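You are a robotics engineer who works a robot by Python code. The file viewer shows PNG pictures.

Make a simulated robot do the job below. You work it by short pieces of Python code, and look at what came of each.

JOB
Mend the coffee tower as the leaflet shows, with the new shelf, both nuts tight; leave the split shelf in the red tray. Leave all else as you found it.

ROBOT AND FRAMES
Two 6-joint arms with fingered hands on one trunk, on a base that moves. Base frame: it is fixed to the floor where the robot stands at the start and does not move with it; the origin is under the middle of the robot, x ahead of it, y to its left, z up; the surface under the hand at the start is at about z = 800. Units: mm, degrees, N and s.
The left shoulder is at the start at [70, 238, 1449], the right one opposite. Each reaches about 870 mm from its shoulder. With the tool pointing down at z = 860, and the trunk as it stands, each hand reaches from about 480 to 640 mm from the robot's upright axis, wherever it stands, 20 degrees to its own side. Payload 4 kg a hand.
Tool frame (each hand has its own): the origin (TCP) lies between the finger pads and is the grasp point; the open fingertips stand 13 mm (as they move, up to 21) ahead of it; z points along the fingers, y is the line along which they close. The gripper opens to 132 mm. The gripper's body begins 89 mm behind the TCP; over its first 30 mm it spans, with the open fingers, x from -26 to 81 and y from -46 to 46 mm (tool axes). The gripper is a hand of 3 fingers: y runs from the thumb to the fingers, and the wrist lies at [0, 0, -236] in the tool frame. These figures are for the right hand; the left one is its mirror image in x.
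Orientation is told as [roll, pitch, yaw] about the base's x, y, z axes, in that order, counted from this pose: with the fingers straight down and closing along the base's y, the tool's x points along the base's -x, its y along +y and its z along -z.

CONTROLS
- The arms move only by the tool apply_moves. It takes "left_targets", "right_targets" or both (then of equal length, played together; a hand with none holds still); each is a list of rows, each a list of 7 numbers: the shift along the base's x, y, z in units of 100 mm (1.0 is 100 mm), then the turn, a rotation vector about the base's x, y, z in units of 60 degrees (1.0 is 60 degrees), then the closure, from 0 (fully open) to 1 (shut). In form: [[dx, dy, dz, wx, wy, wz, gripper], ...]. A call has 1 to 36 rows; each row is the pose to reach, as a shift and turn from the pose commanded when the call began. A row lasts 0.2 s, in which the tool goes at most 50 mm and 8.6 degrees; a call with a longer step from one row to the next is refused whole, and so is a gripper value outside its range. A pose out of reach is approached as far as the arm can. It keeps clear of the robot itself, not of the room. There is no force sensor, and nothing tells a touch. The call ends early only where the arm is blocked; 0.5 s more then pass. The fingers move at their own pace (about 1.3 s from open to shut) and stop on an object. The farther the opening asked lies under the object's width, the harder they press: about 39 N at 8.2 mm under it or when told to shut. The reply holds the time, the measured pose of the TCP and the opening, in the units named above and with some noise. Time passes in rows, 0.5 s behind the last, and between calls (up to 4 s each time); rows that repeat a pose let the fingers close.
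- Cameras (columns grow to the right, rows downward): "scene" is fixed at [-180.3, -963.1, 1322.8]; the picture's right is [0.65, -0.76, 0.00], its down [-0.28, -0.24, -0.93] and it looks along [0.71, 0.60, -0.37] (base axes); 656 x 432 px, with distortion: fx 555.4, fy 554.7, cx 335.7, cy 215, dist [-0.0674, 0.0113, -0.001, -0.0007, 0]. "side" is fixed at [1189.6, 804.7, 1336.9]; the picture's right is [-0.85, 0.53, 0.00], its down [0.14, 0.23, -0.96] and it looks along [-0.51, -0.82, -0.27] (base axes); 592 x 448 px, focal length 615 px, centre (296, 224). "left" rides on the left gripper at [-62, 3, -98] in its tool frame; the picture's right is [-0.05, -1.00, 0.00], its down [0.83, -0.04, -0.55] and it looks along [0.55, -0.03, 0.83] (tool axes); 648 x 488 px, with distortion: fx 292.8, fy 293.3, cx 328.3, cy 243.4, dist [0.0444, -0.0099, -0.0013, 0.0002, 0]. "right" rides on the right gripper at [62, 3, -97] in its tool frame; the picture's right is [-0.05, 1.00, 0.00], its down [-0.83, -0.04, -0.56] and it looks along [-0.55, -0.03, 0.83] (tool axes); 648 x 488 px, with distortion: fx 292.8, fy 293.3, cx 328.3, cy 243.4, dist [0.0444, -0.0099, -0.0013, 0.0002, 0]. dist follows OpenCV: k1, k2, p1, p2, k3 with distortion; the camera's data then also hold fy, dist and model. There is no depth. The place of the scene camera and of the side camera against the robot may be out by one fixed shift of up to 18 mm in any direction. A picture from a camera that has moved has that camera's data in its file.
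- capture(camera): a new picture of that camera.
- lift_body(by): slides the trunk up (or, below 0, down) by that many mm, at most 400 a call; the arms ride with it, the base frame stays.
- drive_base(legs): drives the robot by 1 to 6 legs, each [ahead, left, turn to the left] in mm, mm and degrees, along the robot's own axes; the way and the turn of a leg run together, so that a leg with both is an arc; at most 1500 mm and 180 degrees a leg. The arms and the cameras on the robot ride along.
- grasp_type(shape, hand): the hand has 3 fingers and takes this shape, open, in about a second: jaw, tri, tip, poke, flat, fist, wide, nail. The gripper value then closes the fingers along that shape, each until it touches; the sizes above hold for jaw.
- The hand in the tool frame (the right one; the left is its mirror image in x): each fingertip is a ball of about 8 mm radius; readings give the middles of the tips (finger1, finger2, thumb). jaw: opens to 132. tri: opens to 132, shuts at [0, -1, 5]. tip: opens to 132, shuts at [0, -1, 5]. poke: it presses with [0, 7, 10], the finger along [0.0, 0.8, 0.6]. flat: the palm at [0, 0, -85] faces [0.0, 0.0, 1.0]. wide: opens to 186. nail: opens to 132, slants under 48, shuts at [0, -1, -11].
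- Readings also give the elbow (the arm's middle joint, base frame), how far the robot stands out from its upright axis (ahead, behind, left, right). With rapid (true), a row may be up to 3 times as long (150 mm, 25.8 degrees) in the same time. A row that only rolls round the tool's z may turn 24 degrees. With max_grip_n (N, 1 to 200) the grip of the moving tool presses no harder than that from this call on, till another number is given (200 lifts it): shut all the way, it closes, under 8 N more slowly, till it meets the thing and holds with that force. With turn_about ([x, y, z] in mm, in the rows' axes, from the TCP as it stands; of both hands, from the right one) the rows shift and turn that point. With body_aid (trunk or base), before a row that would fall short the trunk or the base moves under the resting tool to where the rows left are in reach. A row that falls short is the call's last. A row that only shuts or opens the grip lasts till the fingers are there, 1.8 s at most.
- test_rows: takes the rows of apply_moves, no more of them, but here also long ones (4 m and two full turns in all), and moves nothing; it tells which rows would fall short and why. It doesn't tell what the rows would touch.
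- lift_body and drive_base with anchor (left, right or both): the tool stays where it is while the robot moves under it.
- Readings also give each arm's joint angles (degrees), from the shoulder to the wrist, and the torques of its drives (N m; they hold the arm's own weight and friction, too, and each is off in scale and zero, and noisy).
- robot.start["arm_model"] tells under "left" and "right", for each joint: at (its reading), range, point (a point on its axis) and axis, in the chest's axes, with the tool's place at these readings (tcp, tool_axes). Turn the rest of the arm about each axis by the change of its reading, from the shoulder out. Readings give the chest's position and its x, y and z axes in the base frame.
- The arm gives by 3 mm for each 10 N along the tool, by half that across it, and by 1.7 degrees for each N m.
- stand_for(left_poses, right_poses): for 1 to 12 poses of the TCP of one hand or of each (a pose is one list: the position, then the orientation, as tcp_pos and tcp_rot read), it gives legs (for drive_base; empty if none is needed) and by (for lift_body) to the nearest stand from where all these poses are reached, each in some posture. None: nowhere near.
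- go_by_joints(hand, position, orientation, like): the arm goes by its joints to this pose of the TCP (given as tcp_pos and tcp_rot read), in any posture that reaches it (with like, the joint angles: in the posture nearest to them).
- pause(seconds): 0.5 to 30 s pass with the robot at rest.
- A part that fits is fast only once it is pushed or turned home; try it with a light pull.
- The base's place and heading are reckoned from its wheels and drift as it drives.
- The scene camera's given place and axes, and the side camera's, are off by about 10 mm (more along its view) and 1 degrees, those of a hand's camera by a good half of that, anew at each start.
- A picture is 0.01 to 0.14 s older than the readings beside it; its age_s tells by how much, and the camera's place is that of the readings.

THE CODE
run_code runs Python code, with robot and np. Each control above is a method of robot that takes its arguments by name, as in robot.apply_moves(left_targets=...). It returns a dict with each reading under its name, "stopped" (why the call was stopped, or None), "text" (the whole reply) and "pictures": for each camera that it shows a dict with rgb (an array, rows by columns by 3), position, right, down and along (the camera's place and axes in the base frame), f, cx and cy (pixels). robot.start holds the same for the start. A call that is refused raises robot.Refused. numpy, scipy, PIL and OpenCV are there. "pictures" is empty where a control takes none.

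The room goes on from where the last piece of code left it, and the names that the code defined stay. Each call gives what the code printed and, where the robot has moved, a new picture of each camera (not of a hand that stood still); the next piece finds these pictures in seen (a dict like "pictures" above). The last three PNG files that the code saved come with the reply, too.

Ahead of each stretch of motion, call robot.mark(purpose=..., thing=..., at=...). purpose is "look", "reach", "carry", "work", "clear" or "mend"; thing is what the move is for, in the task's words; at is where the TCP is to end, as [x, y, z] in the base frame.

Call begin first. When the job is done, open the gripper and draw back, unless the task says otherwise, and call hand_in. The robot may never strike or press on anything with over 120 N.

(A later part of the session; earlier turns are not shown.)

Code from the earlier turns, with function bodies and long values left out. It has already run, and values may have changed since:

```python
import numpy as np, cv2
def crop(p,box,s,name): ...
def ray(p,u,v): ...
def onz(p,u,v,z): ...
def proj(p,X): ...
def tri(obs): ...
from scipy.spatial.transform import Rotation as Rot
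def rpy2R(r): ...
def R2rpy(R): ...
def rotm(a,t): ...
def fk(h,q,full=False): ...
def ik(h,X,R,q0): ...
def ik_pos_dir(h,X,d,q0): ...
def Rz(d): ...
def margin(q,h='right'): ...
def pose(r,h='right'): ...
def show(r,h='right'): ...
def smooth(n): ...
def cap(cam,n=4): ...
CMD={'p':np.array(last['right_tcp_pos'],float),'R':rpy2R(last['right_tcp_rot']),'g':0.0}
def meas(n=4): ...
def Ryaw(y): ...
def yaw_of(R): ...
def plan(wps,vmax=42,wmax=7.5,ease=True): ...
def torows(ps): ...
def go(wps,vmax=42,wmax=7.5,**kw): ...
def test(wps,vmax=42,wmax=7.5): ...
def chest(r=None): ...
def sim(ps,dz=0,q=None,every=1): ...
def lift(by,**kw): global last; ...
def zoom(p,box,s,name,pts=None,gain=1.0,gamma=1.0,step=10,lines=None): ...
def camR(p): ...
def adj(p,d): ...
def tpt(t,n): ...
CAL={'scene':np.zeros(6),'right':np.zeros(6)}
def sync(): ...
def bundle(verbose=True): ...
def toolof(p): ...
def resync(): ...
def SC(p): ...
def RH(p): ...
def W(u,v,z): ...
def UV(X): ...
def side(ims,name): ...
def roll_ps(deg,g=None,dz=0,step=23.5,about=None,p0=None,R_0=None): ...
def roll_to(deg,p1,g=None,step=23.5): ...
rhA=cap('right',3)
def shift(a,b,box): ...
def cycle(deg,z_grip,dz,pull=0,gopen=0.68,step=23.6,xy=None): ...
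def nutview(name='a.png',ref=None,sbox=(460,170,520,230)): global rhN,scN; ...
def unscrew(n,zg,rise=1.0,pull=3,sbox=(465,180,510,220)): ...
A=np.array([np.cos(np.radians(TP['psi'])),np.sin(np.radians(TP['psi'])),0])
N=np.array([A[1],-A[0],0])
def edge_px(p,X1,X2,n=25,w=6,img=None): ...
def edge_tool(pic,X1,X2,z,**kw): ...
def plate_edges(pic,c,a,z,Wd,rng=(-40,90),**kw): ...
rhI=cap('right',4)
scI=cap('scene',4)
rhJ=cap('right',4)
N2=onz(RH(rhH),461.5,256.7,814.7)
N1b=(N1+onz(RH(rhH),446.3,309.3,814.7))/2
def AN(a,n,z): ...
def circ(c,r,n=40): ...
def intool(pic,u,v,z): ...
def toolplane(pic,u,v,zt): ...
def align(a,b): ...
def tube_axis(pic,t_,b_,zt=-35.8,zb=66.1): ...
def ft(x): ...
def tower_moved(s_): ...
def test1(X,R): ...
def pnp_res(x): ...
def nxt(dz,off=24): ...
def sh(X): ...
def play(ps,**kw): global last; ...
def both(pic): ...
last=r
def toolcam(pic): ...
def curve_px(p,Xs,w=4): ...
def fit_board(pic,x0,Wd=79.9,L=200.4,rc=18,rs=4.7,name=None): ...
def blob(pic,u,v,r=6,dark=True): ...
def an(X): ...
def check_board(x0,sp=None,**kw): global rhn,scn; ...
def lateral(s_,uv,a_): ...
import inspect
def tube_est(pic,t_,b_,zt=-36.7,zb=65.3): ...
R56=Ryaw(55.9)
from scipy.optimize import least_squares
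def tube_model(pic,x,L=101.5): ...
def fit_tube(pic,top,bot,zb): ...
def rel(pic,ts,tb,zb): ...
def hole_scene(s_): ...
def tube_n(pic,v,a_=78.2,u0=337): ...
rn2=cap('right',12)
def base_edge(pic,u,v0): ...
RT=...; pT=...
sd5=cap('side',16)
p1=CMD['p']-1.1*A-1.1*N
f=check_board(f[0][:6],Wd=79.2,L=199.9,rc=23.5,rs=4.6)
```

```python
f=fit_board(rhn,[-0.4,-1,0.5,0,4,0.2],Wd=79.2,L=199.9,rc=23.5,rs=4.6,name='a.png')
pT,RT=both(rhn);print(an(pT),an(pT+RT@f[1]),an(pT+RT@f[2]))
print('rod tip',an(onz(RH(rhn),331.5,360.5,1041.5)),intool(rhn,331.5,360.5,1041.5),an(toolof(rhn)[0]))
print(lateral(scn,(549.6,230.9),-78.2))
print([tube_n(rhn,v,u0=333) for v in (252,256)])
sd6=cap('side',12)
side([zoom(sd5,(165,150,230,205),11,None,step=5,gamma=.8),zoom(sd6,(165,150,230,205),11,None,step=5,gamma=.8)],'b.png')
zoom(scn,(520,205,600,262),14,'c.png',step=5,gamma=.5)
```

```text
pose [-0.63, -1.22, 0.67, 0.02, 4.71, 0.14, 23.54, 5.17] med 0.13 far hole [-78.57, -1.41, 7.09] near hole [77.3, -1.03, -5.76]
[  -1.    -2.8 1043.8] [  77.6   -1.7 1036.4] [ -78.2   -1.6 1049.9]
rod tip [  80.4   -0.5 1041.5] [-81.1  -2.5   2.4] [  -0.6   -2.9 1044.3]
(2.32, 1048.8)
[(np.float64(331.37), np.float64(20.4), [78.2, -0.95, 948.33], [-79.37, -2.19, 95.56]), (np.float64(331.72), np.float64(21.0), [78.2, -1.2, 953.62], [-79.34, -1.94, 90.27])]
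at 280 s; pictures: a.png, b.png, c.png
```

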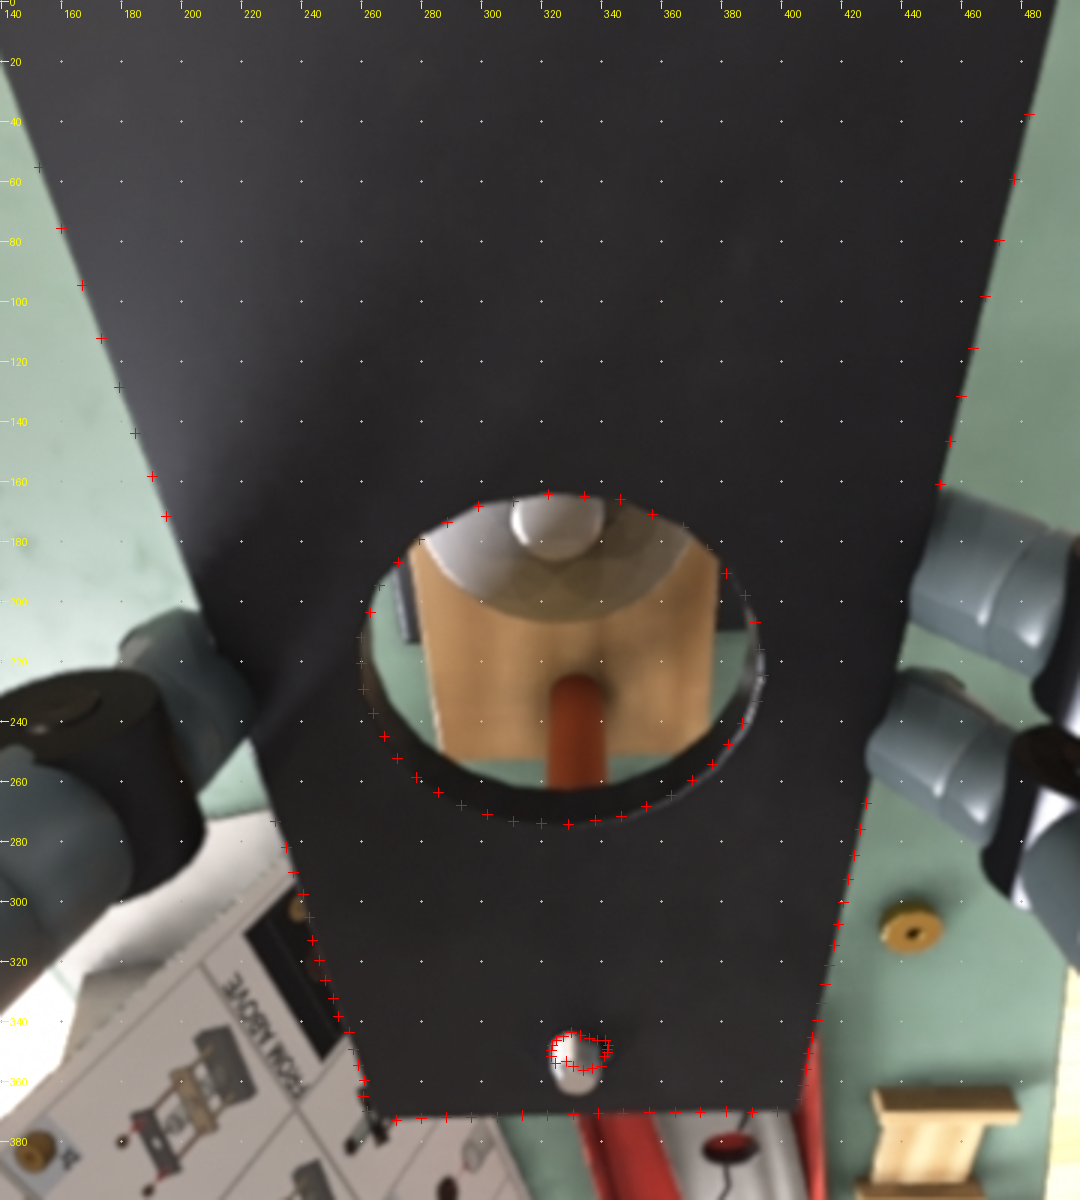

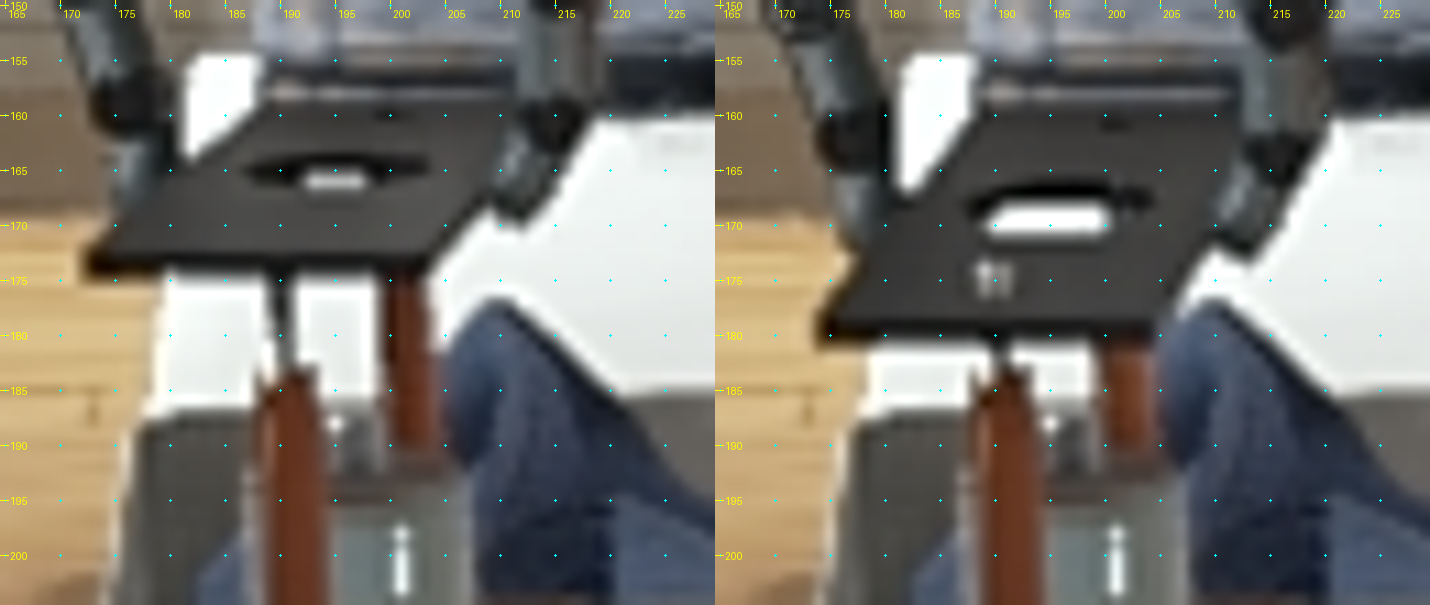

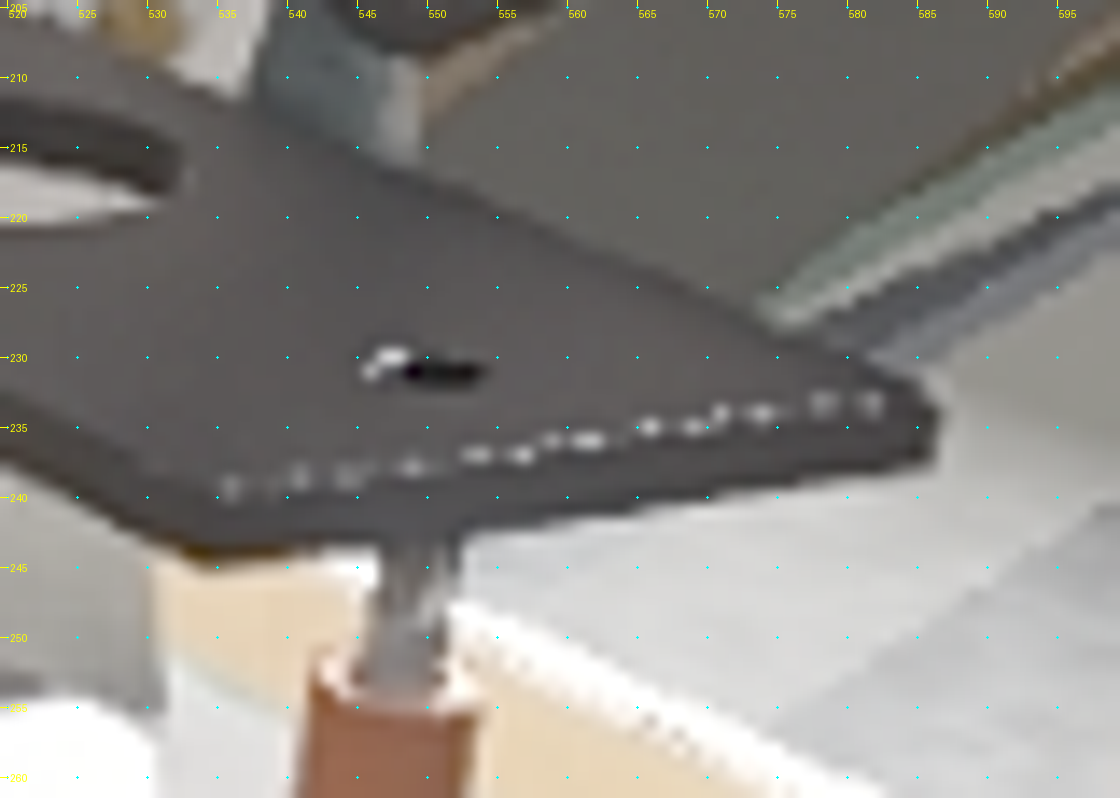

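```python
robot.mark(purpose="mend",thing="top plate",at=AN(0,-1,1040).round(1).tolist())
p1=CMD['p']+1.5*N+0.2*A;R1=Rot.from_rotvec([0,0,np.radians(0.4)]).as_matrix()@CMD['R']
piv=p1+78.5*A+[0,0,-10]
Rr=Rot.from_rotvec(-N*np.radians(2.4)).as_matrix()
print('near end dz',(Rr@(-156*A))[2])
p2=piv+Rr@(p1-piv);print(an(p2))
assert (Rr@(-156*A))[2]<0
go([(p1,R1,None,0.8),(p2,Rr@R1,None,1.2)],wmax=0.8)
f=check_board(f[0][:6],Wd=79.2,L=199.9,rc=23.5,rs=4.6)
side([zoom(rhn,(300,335,370,385),9,None,step=10,gamma=.7),zoom(scn,(535,215,570,262),14,None,step=5,gamma=.7)],'a.png');tower_moved(scn)
```

```text
near end dz 6.532601981755142
[  -0.2   -2.1 1046.3]
Traceback (most recent call last):
  File "code116", line 7, in <module>
    assert (Rr@(-156*A))[2]<0
           ^^^^^^^^^^^^^^^^^^
AssertionError
at 280 s; pictures: none, as the robot has not moved
```

```python
Rr=Rot.from_rotvec(N*np.radians(2.4)).as_matrix()
p2=piv+Rr@(p1-piv);print(an(p2));assert (Rr@(-156*A))[2]<0
go([(p1,R1,None,0.8),(p2,Rr@R1,None,1.2)],wmax=0.8)
f=check_board(f[0][:6],Wd=79.2,L=199.9,rc=23.5,rs=4.6)
side([zoom(rhn,(300,335,370,385),9,None,step=10,gamma=.7),zoom(scn,(535,215,570,262),14,None,step=5,gamma=.7)],'a.png');tower_moved(scn)
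```

```text
[  -1.    -2.1 1039.7]
t 281.9 stop None pos [541.3, -696.6, 1040.1] rot [-0.2, -2.4, 56.4] w 73.6 q [9.3, 55.5, 0.0, 67.4, 56.9, -85.4, -165.2] chest [117.1, -80.9, 1489.2]
   err [0.7 0.3 0.4] [-0.1 -0.1 -0.1]
pose [-0.49, -1.19, 0.78, -0.01, 0.96, 0.22, 23.59, 5.26] med 0.09 far hole [-78.68, -1.49, 2.08] near hole [77.69, -0.9, -0.53]
tcp [-0.51, -1.43, 1040.72] far [78.21, -0.72, 1041.84] near [-78.15, 0.24, 1038.09] tq [4.72, 17.07, -1.42, 2.94, 0.06, 0.2, -0.02]
base corners shift px [[-0.10000000149011612, -0.029999999329447746], [-0.11999999731779099, -0.009999999776482582]]
at 282 s; pictures: scene, right, side, a.png
```

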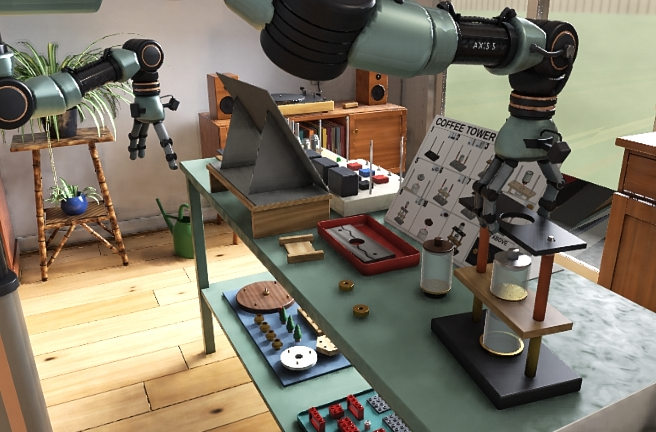

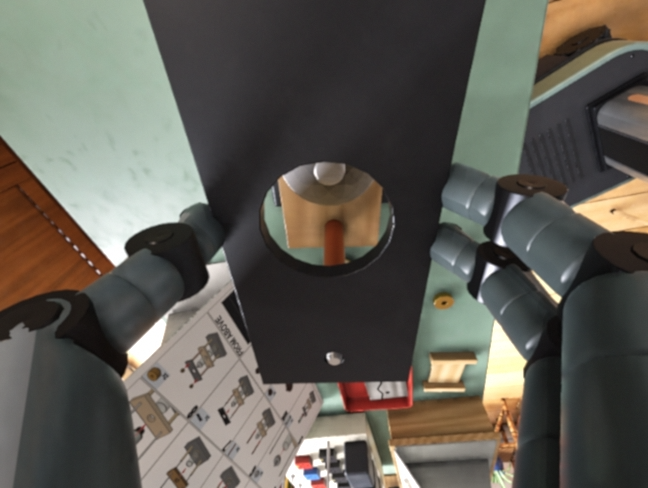

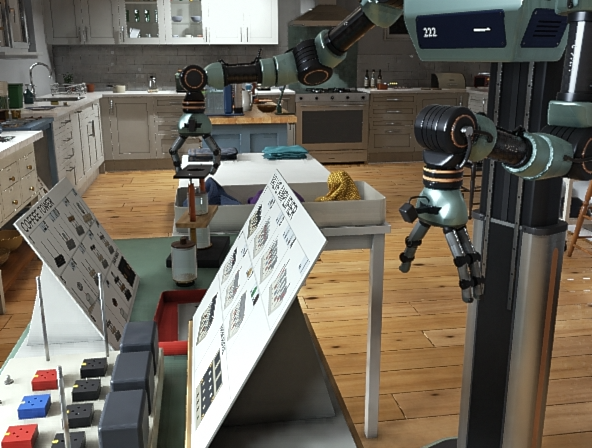

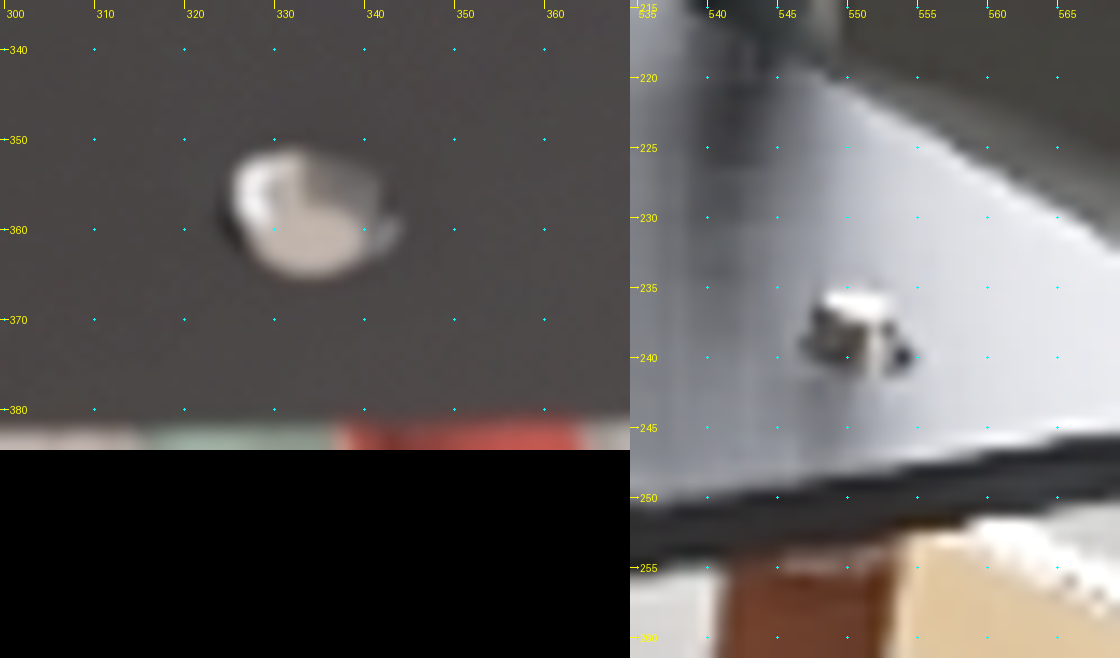

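```python
robot.mark(purpose="carry",thing="top plate",at=AN(0,-1,1026).round(1).tolist())
p1=CMD['p']+0.3*A;Rl=Rot.from_rotvec(-N*np.radians(1.7)).as_matrix()@CMD['R']
go([([p1[0],p1[1],1032],Rl,None,3),([p1[0],p1[1],1025.2],None,None,2.5)],wmax=1)
f=check_board(f[0][:6],Wd=79.2,L=199.9,rc=23.5,rs=4.6)
side([zoom(s_,(450,185,600,275),5,None,step=10,gamma=.6) for s_ in (scn,scI)],'a.png');tower_moved(scn)
print(shift(scI,scn,(555,235,595,265)),shift(scI,scn,(452,200,472,218)))
```

```text
t 283.6 stop None pos [541.8, -697.2, 1026.4] rot [0.0, -1.0, 56.4] w 73.6 q [10.7, 53.0, 0.0, 65.8, 52.8, -85.5, -165.7] chest [117.0, -80.4, 1489.3]
   err [ 1.  -0.6  1.2] [ 0.3 -0.2 -0.1]
pose [-0.48, -1.07, 0.67, 0.34, 0.92, 0.29, 23.63, 4.29] med 0.15 far hole [-78.67, -1.47, 1.93] near hole [77.71, -0.67, -0.58]
tcp [-0.32, -1.55, 1027.39] far [78.38, -0.92, 1026.64] near [-78.01, -0.04, 1026.81] tq [4.05, 15.73, -1.04, 2.73, -0.11, 0.07, 0.02]
base corners shift px [[-0.10000000149011612, -0.009999999776482582], [-0.10999999940395355, -0.009999999776482582]]
[-0.4099999964237213, -0.3400000035762787] [-0.25999999046325684, 0.10999999940395355]
at 284 s; pictures: scene, right, side, a.png
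```

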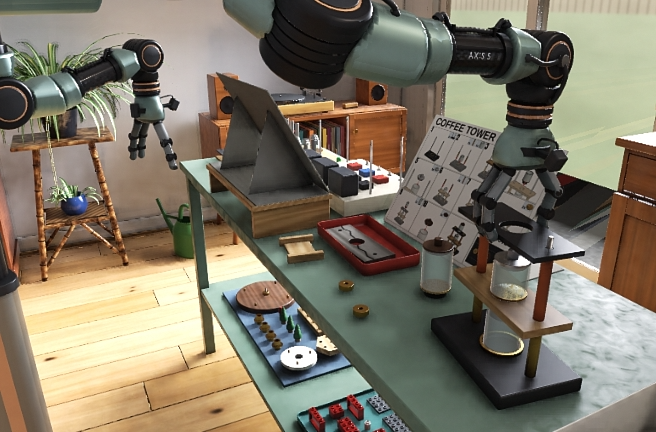

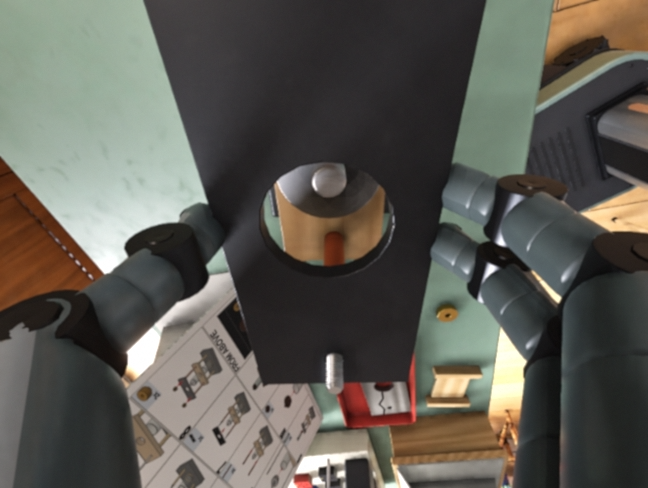

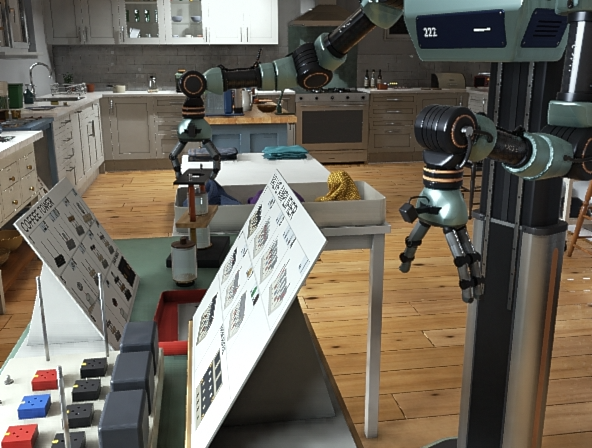

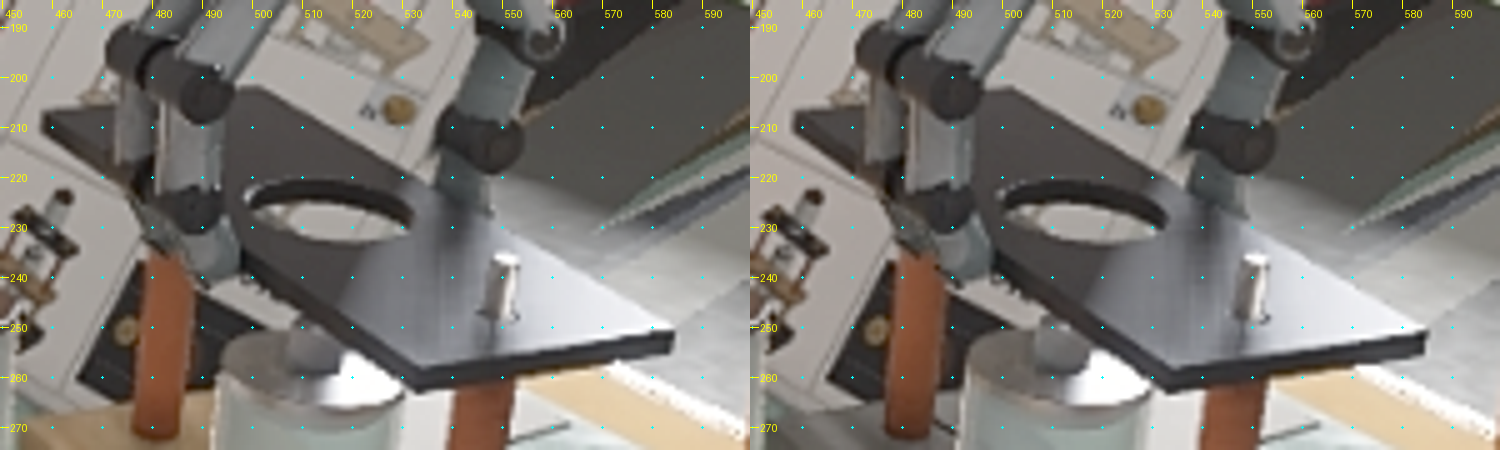

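```python
print(onz(SC(scn),360.6,308.6,814.6),onz(SC(scn),346.6,284.2,814.6),onz(RH(rhn),447.3,314.2,814.6),N2,N1b)
R47=Ryaw(46);pn2=np.array([510.7,-445.3,815.8])
robot.mark(purpose="clear",thing="top plate",at=AN(0,-1,1064).round(1).tolist())
p0=CMD['p'].copy();R=CMD['R']
play([(p0,R,0.4),(p0,R,0.24),(p0+[0,0,10],R,0.24),(p0+[0,0,32],R56,0.24)])
robot.mark(purpose="reach",thing="nut",at=pn2.tolist())
wp=[(AN(25,-18,1070),None,None,25),(AN(105,-85,1064),Ryaw(53),0.36,42),(np.r_[pn2[:2]+[6,-18],930],R47,0.6,44),(pn2+[0,-1,45],None,0.63,36),(pn2+[0,0,10],None,None,18),(pn2,None,None,6)]
sim(plan(wp),every=3)
go(wp)
rn=cap('right',4);print(both(rn))
side([zoom(rn,(260,160,400,290),6,None,step=20),zoom(rhA,(260,160,400,290),6,None,step=20)],'a.png')
```

```text
[ 508.7 -447.6  814.6] [ 566.1 -370.7  814.6] [ 567.  -365.4  814.6] [ 510.7 -445.3  814.7] [ 568.3 -365.   814.7]
t 286.1 stop None pos [541.9, -695.6, 1057.3] rot [0.2, -0.3, 55.9] w 99.1 q [9.8, 56.4, 0.0, 70.3, 55.5, -88.6, -162.3] chest [117.2, -80.6, 1489.2]
   err [1.1 1.  0.1] [ 0.4 -0.   0. ]
0 [ 541.3 -685.8 1061.8] 56 [   9.6   56.    72.3   54.9  -89.5 -160.6] 0.0
3 [ 533.9 -583.5 1065.2] 54 [   1.2   53.7   93.6   53.9  -93.3 -140.8] 0.0
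6 [ 522.5 -501.8  982. ] 49 [  -1.7   35.3   95.4   35.3  -92.8 -135.7] 0.0
9 [ 512.6 -451.7  882.9] 46 [  -1.8   20.5   83.7   20.7  -82.4 -138.4] 0.0
12 [ 510.7 -445.3  824.3] 46 [   1.4   16.4   70.2   17.2  -72.4 -141.9] 0.0
14 [ 510.7 -445.3  815.8] 46 [   2.1   15.9   67.8   16.9  -70.8 -142.5] 0.0
t 290.0 stop None pos [511.7, -444.9, 816.4] rot [0.3, -0.3, 45.9] w 49.0 q [1.6, 16.1, 0.0, 68.8, 17.3, -71.1, -142.3] chest [119.9, -77.8, 1490.0]
   err [1.  0.4 0.6] [ 0.4  0.  -0.1]
(array([ 511.5, -444.5,  816.4]), array([[-0.7, -0.7, -0. ],
       [-0.7,  0.7,  0. ],
       [-0. ,  0. , -1. ]]))
at 290 s; pictures: scene, right, side, a.png
```

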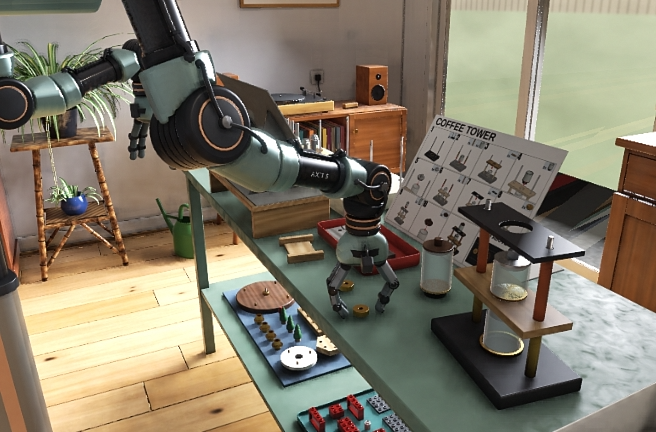

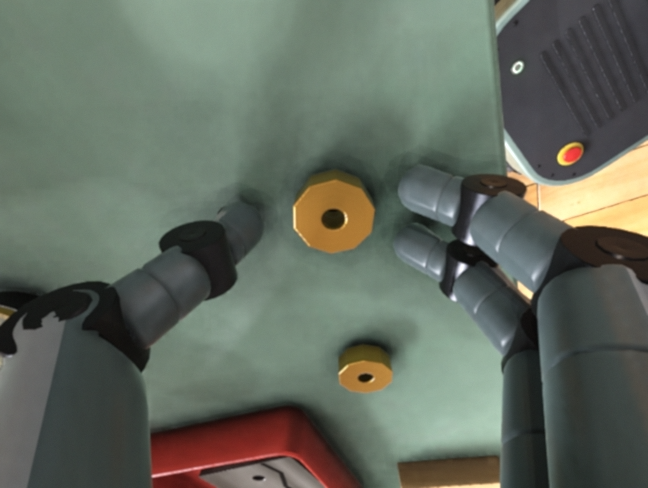

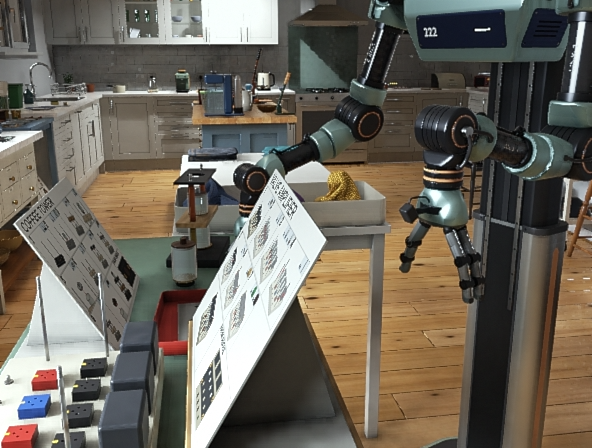

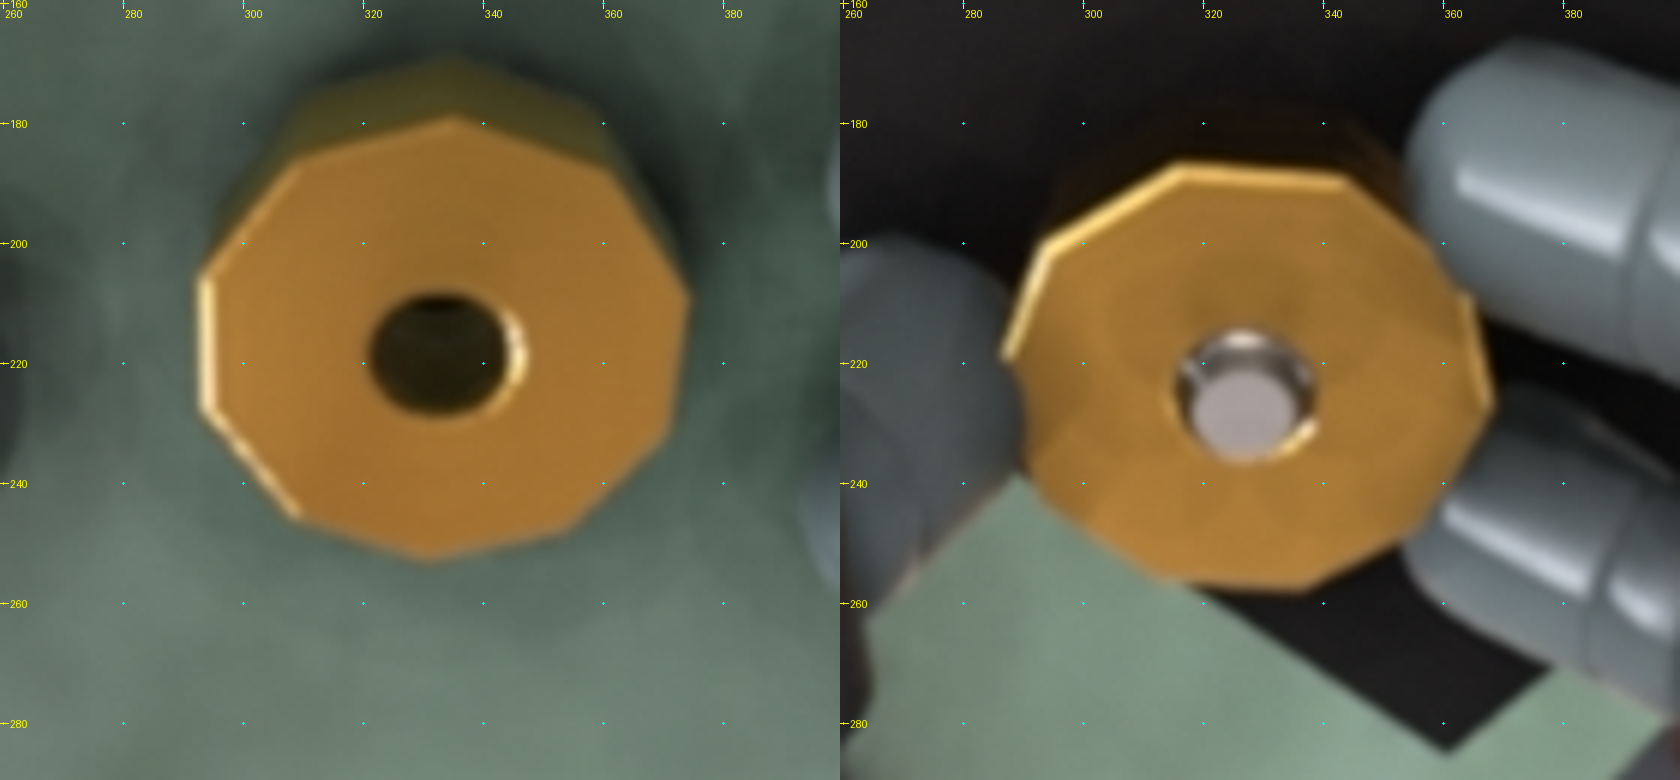

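```python
print(intool(rn,333.2,218.7,814.6),onz(RH(rn),365.3,377.6,814.6))
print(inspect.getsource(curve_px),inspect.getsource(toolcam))
d=intool(rn,333.2,218.7,814.6);R=CMD['R']
p0=CMD['p']+R[:,0]*d[0]+R[:,1]*(d[1]-0.3)+[0,0,-0.6]
play([(p0,R,0.68),(p0,R,1.0),(p0,R,1.0)],max_grip_n=20)
rn2=cap('right',4);print(both(rn2),last['right_fingertips'])
side([zoom(rn2,(260,160,400,290),7,None,step=20)],'a.png')
```

```text
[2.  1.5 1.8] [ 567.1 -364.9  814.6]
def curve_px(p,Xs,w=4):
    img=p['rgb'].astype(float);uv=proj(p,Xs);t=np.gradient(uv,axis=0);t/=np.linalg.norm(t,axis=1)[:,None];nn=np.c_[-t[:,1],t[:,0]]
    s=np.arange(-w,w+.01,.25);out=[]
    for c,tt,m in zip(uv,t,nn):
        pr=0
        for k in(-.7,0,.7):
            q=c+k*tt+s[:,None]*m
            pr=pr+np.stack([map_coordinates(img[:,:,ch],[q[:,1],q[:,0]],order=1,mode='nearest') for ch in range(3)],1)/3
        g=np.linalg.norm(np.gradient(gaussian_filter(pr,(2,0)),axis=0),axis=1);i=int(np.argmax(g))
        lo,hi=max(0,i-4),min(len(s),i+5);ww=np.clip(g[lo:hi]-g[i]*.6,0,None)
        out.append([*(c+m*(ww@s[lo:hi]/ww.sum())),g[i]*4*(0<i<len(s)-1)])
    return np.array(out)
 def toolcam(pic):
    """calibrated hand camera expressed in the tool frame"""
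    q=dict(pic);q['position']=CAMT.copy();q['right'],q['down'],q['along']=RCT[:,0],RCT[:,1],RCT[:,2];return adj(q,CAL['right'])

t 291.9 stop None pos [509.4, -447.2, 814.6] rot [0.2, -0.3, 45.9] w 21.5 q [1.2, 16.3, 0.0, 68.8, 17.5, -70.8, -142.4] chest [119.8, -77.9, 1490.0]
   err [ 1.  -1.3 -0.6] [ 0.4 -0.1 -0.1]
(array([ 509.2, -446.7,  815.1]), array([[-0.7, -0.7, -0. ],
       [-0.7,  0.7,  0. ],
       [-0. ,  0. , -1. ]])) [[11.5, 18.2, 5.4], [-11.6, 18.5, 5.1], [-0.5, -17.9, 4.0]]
at 292 s; pictures: scene, right, side, a.png
```

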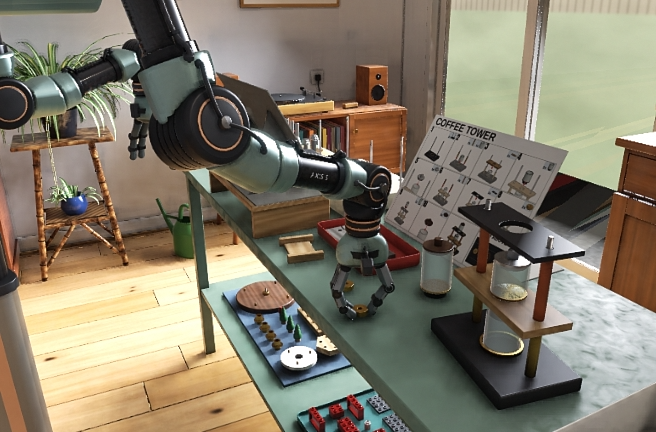

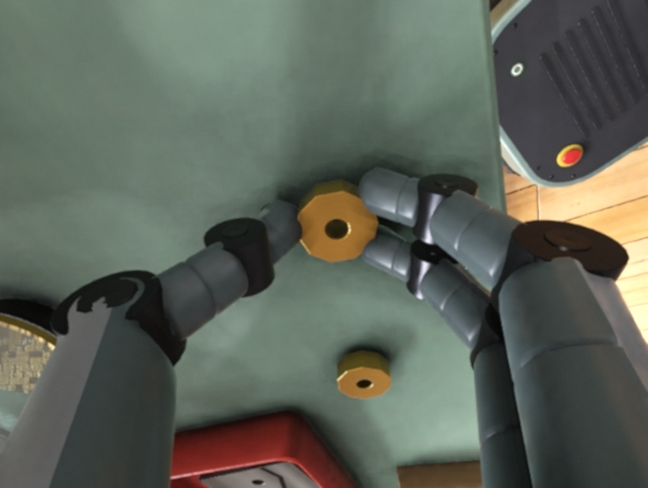

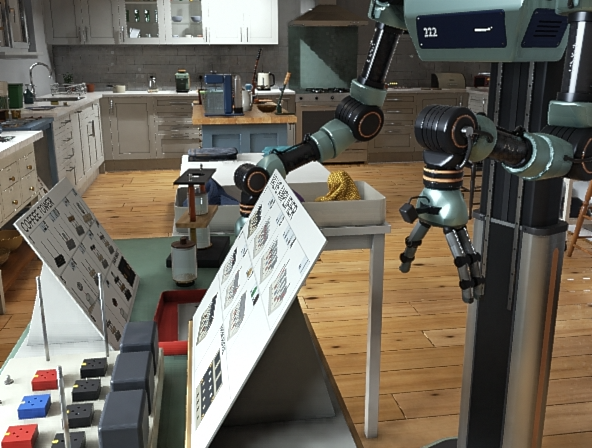

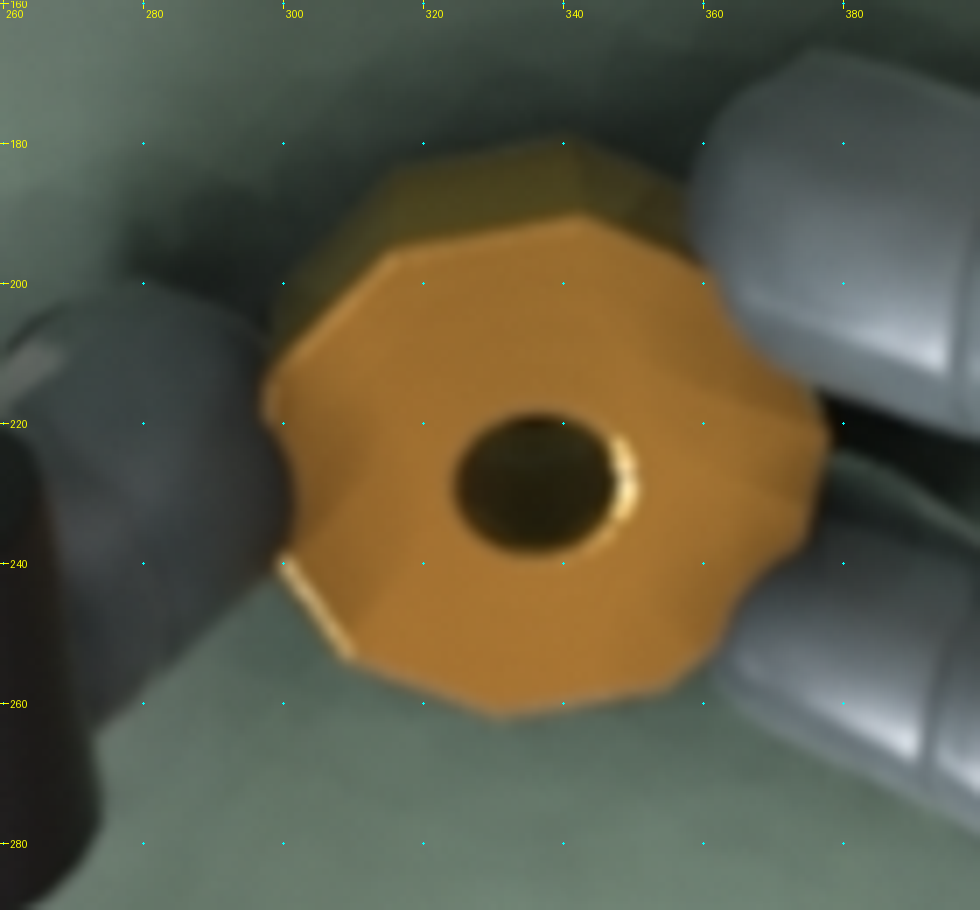

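```python
def fit_nut(pic,x0,name=None,H=14.0):
    """x: centre of the top face in the tool frame, tilt rx, ry, spin, circumradius"""
    p=toolcam(pic);x=np.array(x0,float)
    def T(x,Q): return np.array(Q)@(Rot.from_rotvec(np.radians([x[3],x[4],0]))*Rot.from_rotvec([0,0,np.radians(x[5])])).as_matrix().T+x[:3]
    def edges(x):
        E=[]
        for k in range(10):
            a0,a1=np.radians(36*k),np.radians(36*k+36);P0=np.array([np.cos(a0),np.sin(a0),0]);P1=np.array([np.cos(a1),np.sin(a1),0]);mid=(x[5]+36*k+18+180)%360-180
            s=np.linspace(.2,.8,5)[:,None]
            if abs(mid)<45 or abs(mid)>135: E.append((P0*(1-s)+P1*s,0))
            if abs(mid)<40: E.append((P0*(1-s)+P1*s,H))
        th=np.radians(np.r_[np.linspace(-180,30,18)]-x[5]);E.append((np.c_[np.cos(th),np.sin(th),0*th],-1))
        return E
    def pts(x,Q,h): return T(x,Q*(4.55 if h<0 else x[6])+[0,0,max(h,0)])
    for w in(4,2.5,2):
        E=edges(x);D=[curve_px(p,pts(x,Q,h),w) for Q,h in E]
        def f(x):
            r=[]
            for (Q,h),e in zip(E,D):
                uv=proj(p,pts(x,Q,h));t=np.gradient(uv,axis=0);t/=np.linalg.norm(t,axis=1)[:,None]
                r.append(((uv-e[:,:2])*np.c_[-t[:,1],t[:,0]]).sum(1)*(e[:,2]>2))
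            return np.r_[np.concatenate(r),(x[6]-NUTR)*30]
        s=least_squares(f,x,loss='cauchy',f_scale=.4,diff_step=None,x_scale=1);x=s.x
    bot=T(x,[[0,0,H]])[0];print('nut',x.round(2).tolist(),'bottom',bot.round(2).tolist(),'med',np.median(abs(s.fun)).round(2))
    if name: zoom(pic,(270,160,400,290),7,name,step=20,pts=np.vstack([e[:,:2] for e in D]),lines=[proj(p,pts(x,Q,h)) for Q,h in E])
    return x,bot
NUTR=15.6
xa,_=fit_nut(rn,[2,1.5,1.8,0,0,3,15.6])
xb,nb=fit_nut(rn2,[-1.3,2.6,.5,0,0,10,15.6],'a.png')
print(toolplane(rn2,336.6,228.7,.5))
```

```text
nut [0.43, 1.48, 4.28, -0.88, 2.02, 5.37, 15.6] bottom [0.93, 1.7, 18.27] med 0.14
nut [-6.06, 2.36, 8.11, 1.68, 0.62, 10.17, 16.3] bottom [-5.91, 1.95, 22.1] med 0.05
[-1.4  2.6  0.5]
at 292 s; pictures: a.png
```

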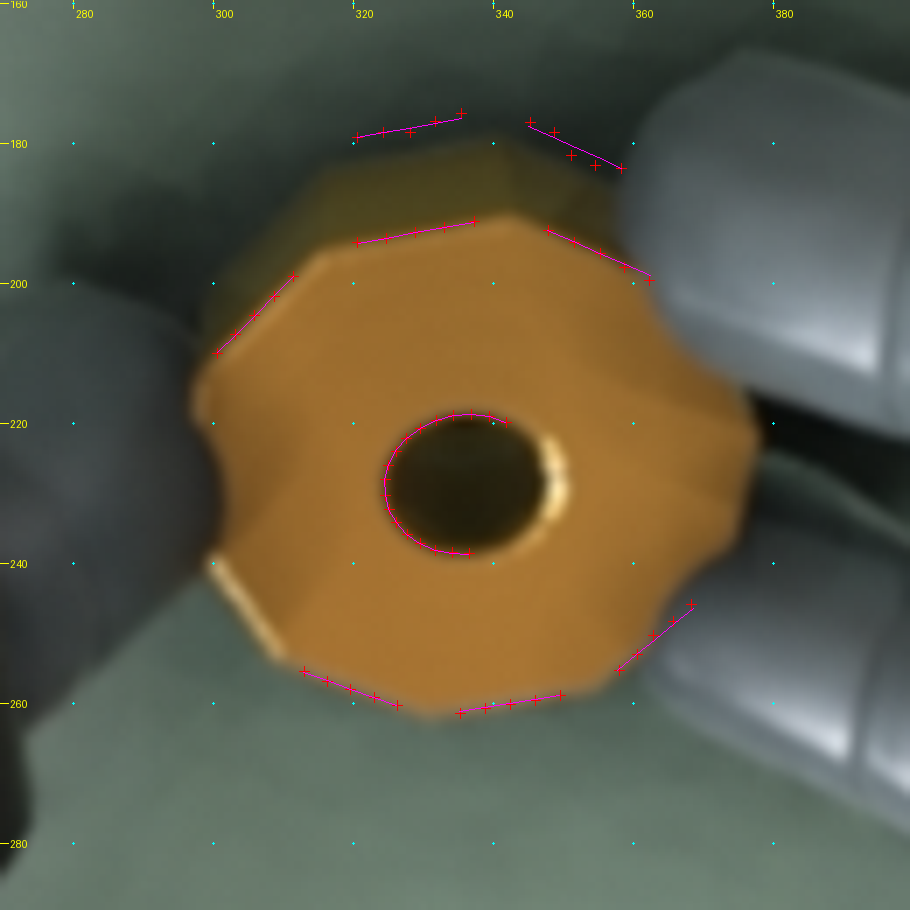

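```python
def nut_h(pic,bot,top,zb):
    B=onz(RH(pic),*bot,zb);o,d=ray(RH(pic),*top);t=(B[:2]-o[:2])@d[:2]/(d[:2]@d[:2]);return (o+t*d)[2]-zb
zoom(rn,(290,155,380,260),10,'a.png',step=10,gamma=.6)
zoom(rn,(330,335,400,400),12,'b.png',step=10,gamma=.6)
print(nut_h(rn,(334.5,168.3),(335.6,179),800.6),nut_h(rn2,(341,178.3),(342.5,190),800.6))
for z in (812,813,814.6):
    P=[onz(RH(rn),u,v,z) for u,v in[(335.6,179),(331,253),(292.5,206),(370.8,231.5),(333.2,218.7)]];print(z,np.linalg.norm(P[0]-P[1]),np.linalg.norm(P[2]-P[3]),P[4])
```

```text
10.479657523330616 10.793229668092408
812 30.62092102628088 30.59189755748553 [ 509.8 -443.6  812. ]
813 30.29532838794253 30.26661352605584 [ 509.4 -443.9  813. ]
814.6 29.77438016660115 29.746159075768354 [ 508.8 -444.6  814.6]
at 292 s; pictures: a.png, b.png
```

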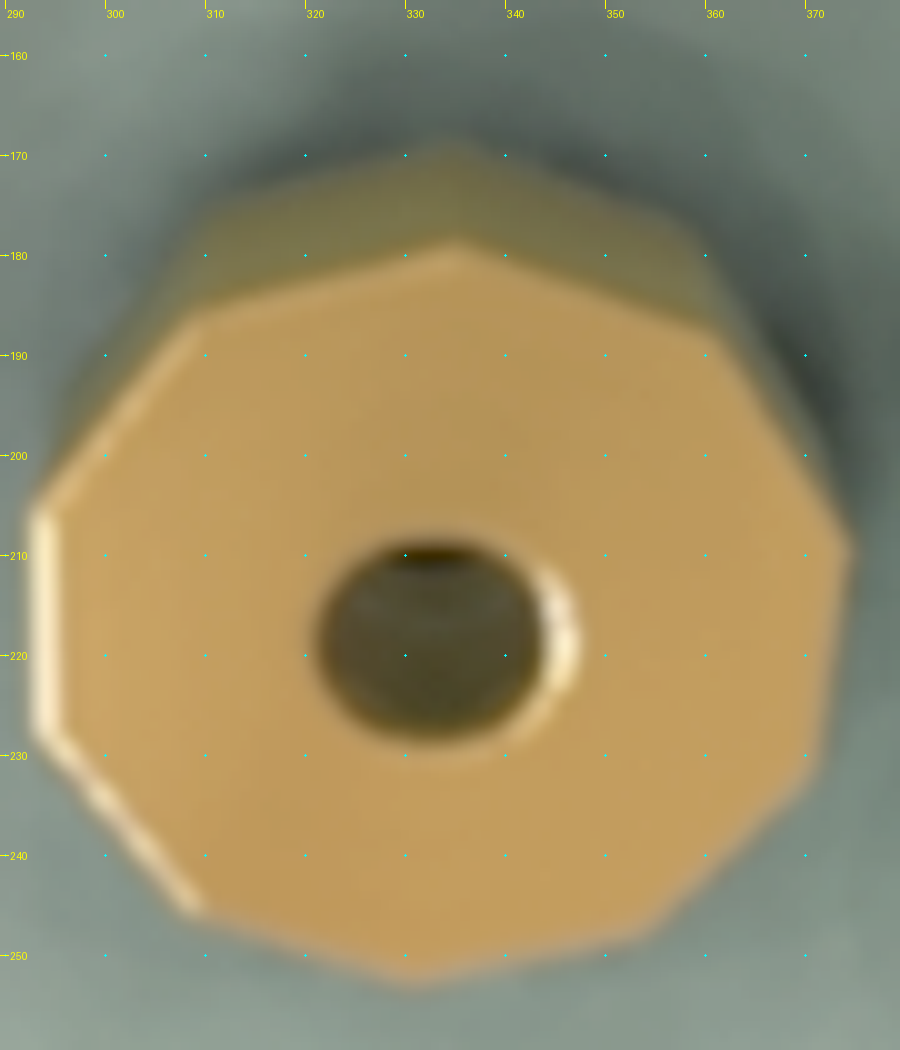

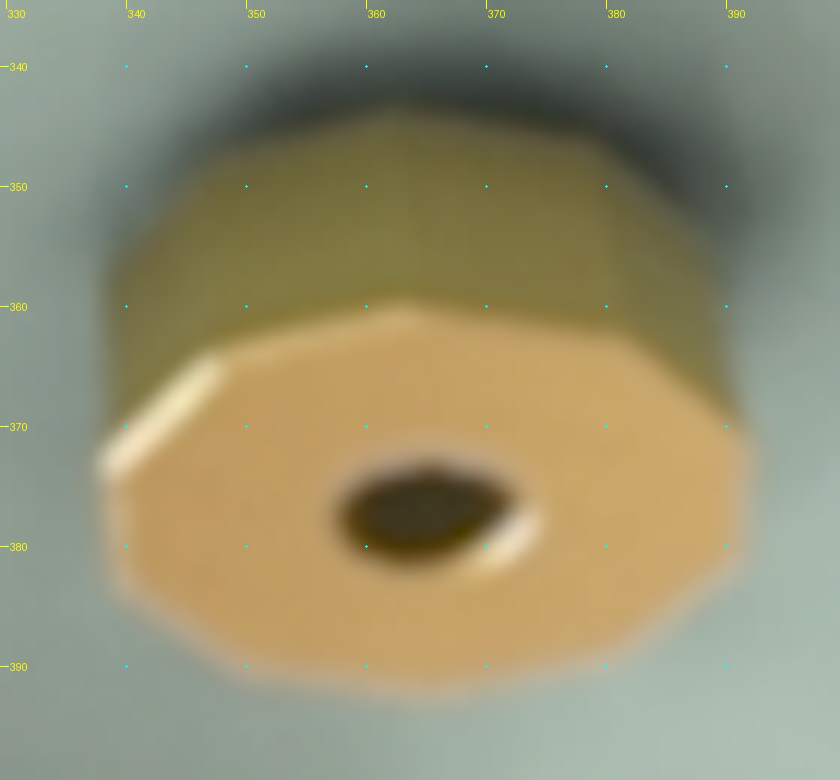

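```python
print(nut_h(rn,(362.5,343.3),(363.5,360.5),800.6),nut_h(rn,(379,345.8),(381.5,362.7),800.6))
print(tri([(RH(rn),365.0,377.4),(RH(rhn),447.3,314.2),(RH(rn2),363.5,384)]))
zoom(rn2,(330,340,400,405),10,'b.png',step=10,gamma=.6)
for n_ in('rhA','rhB','rhC','rhD','rhE','rhF','rhG','rhA2','rhD2','rhF2'):
    pT,RT=toolof(globals()[n_]);print(n_,pT,round(yaw_of(RT)))
side([zoom(globals()[n_],(270,160,400,290),3,None,step=20) for n_ in ('rhB','rhC','rhD','rhE','rhF')],'a.png')
```

```text
10.658958413578262 10.475209755084393
(array([ 566.8, -366.2,  815.5]), [0.5218903454458592, 0.1701906220229776, 0.5387760660534334])
rhA [ 585.9 -632.9 1041.7] 99
rhB [ 586.5 -633.6 1041.1] 146
rhC [ 586.2 -632.4 1042.6] 63
rhD [ 585.3 -632.3 1049.2] 63
rhE [ 586.6 -631.5 1065.1] 63
rhF [ 567.9 -363.2  815.5] -38
rhG [ 498.8 -762.1 1054.7] 83
rhA2 [ 498.1 -761.  1041.5] 79
rhD2 [ 496.9 -760.2 1050.6] 47
rhF2 [ 511.6 -445.2  814.6] 55
at 292 s; pictures: b.png, a.png
```

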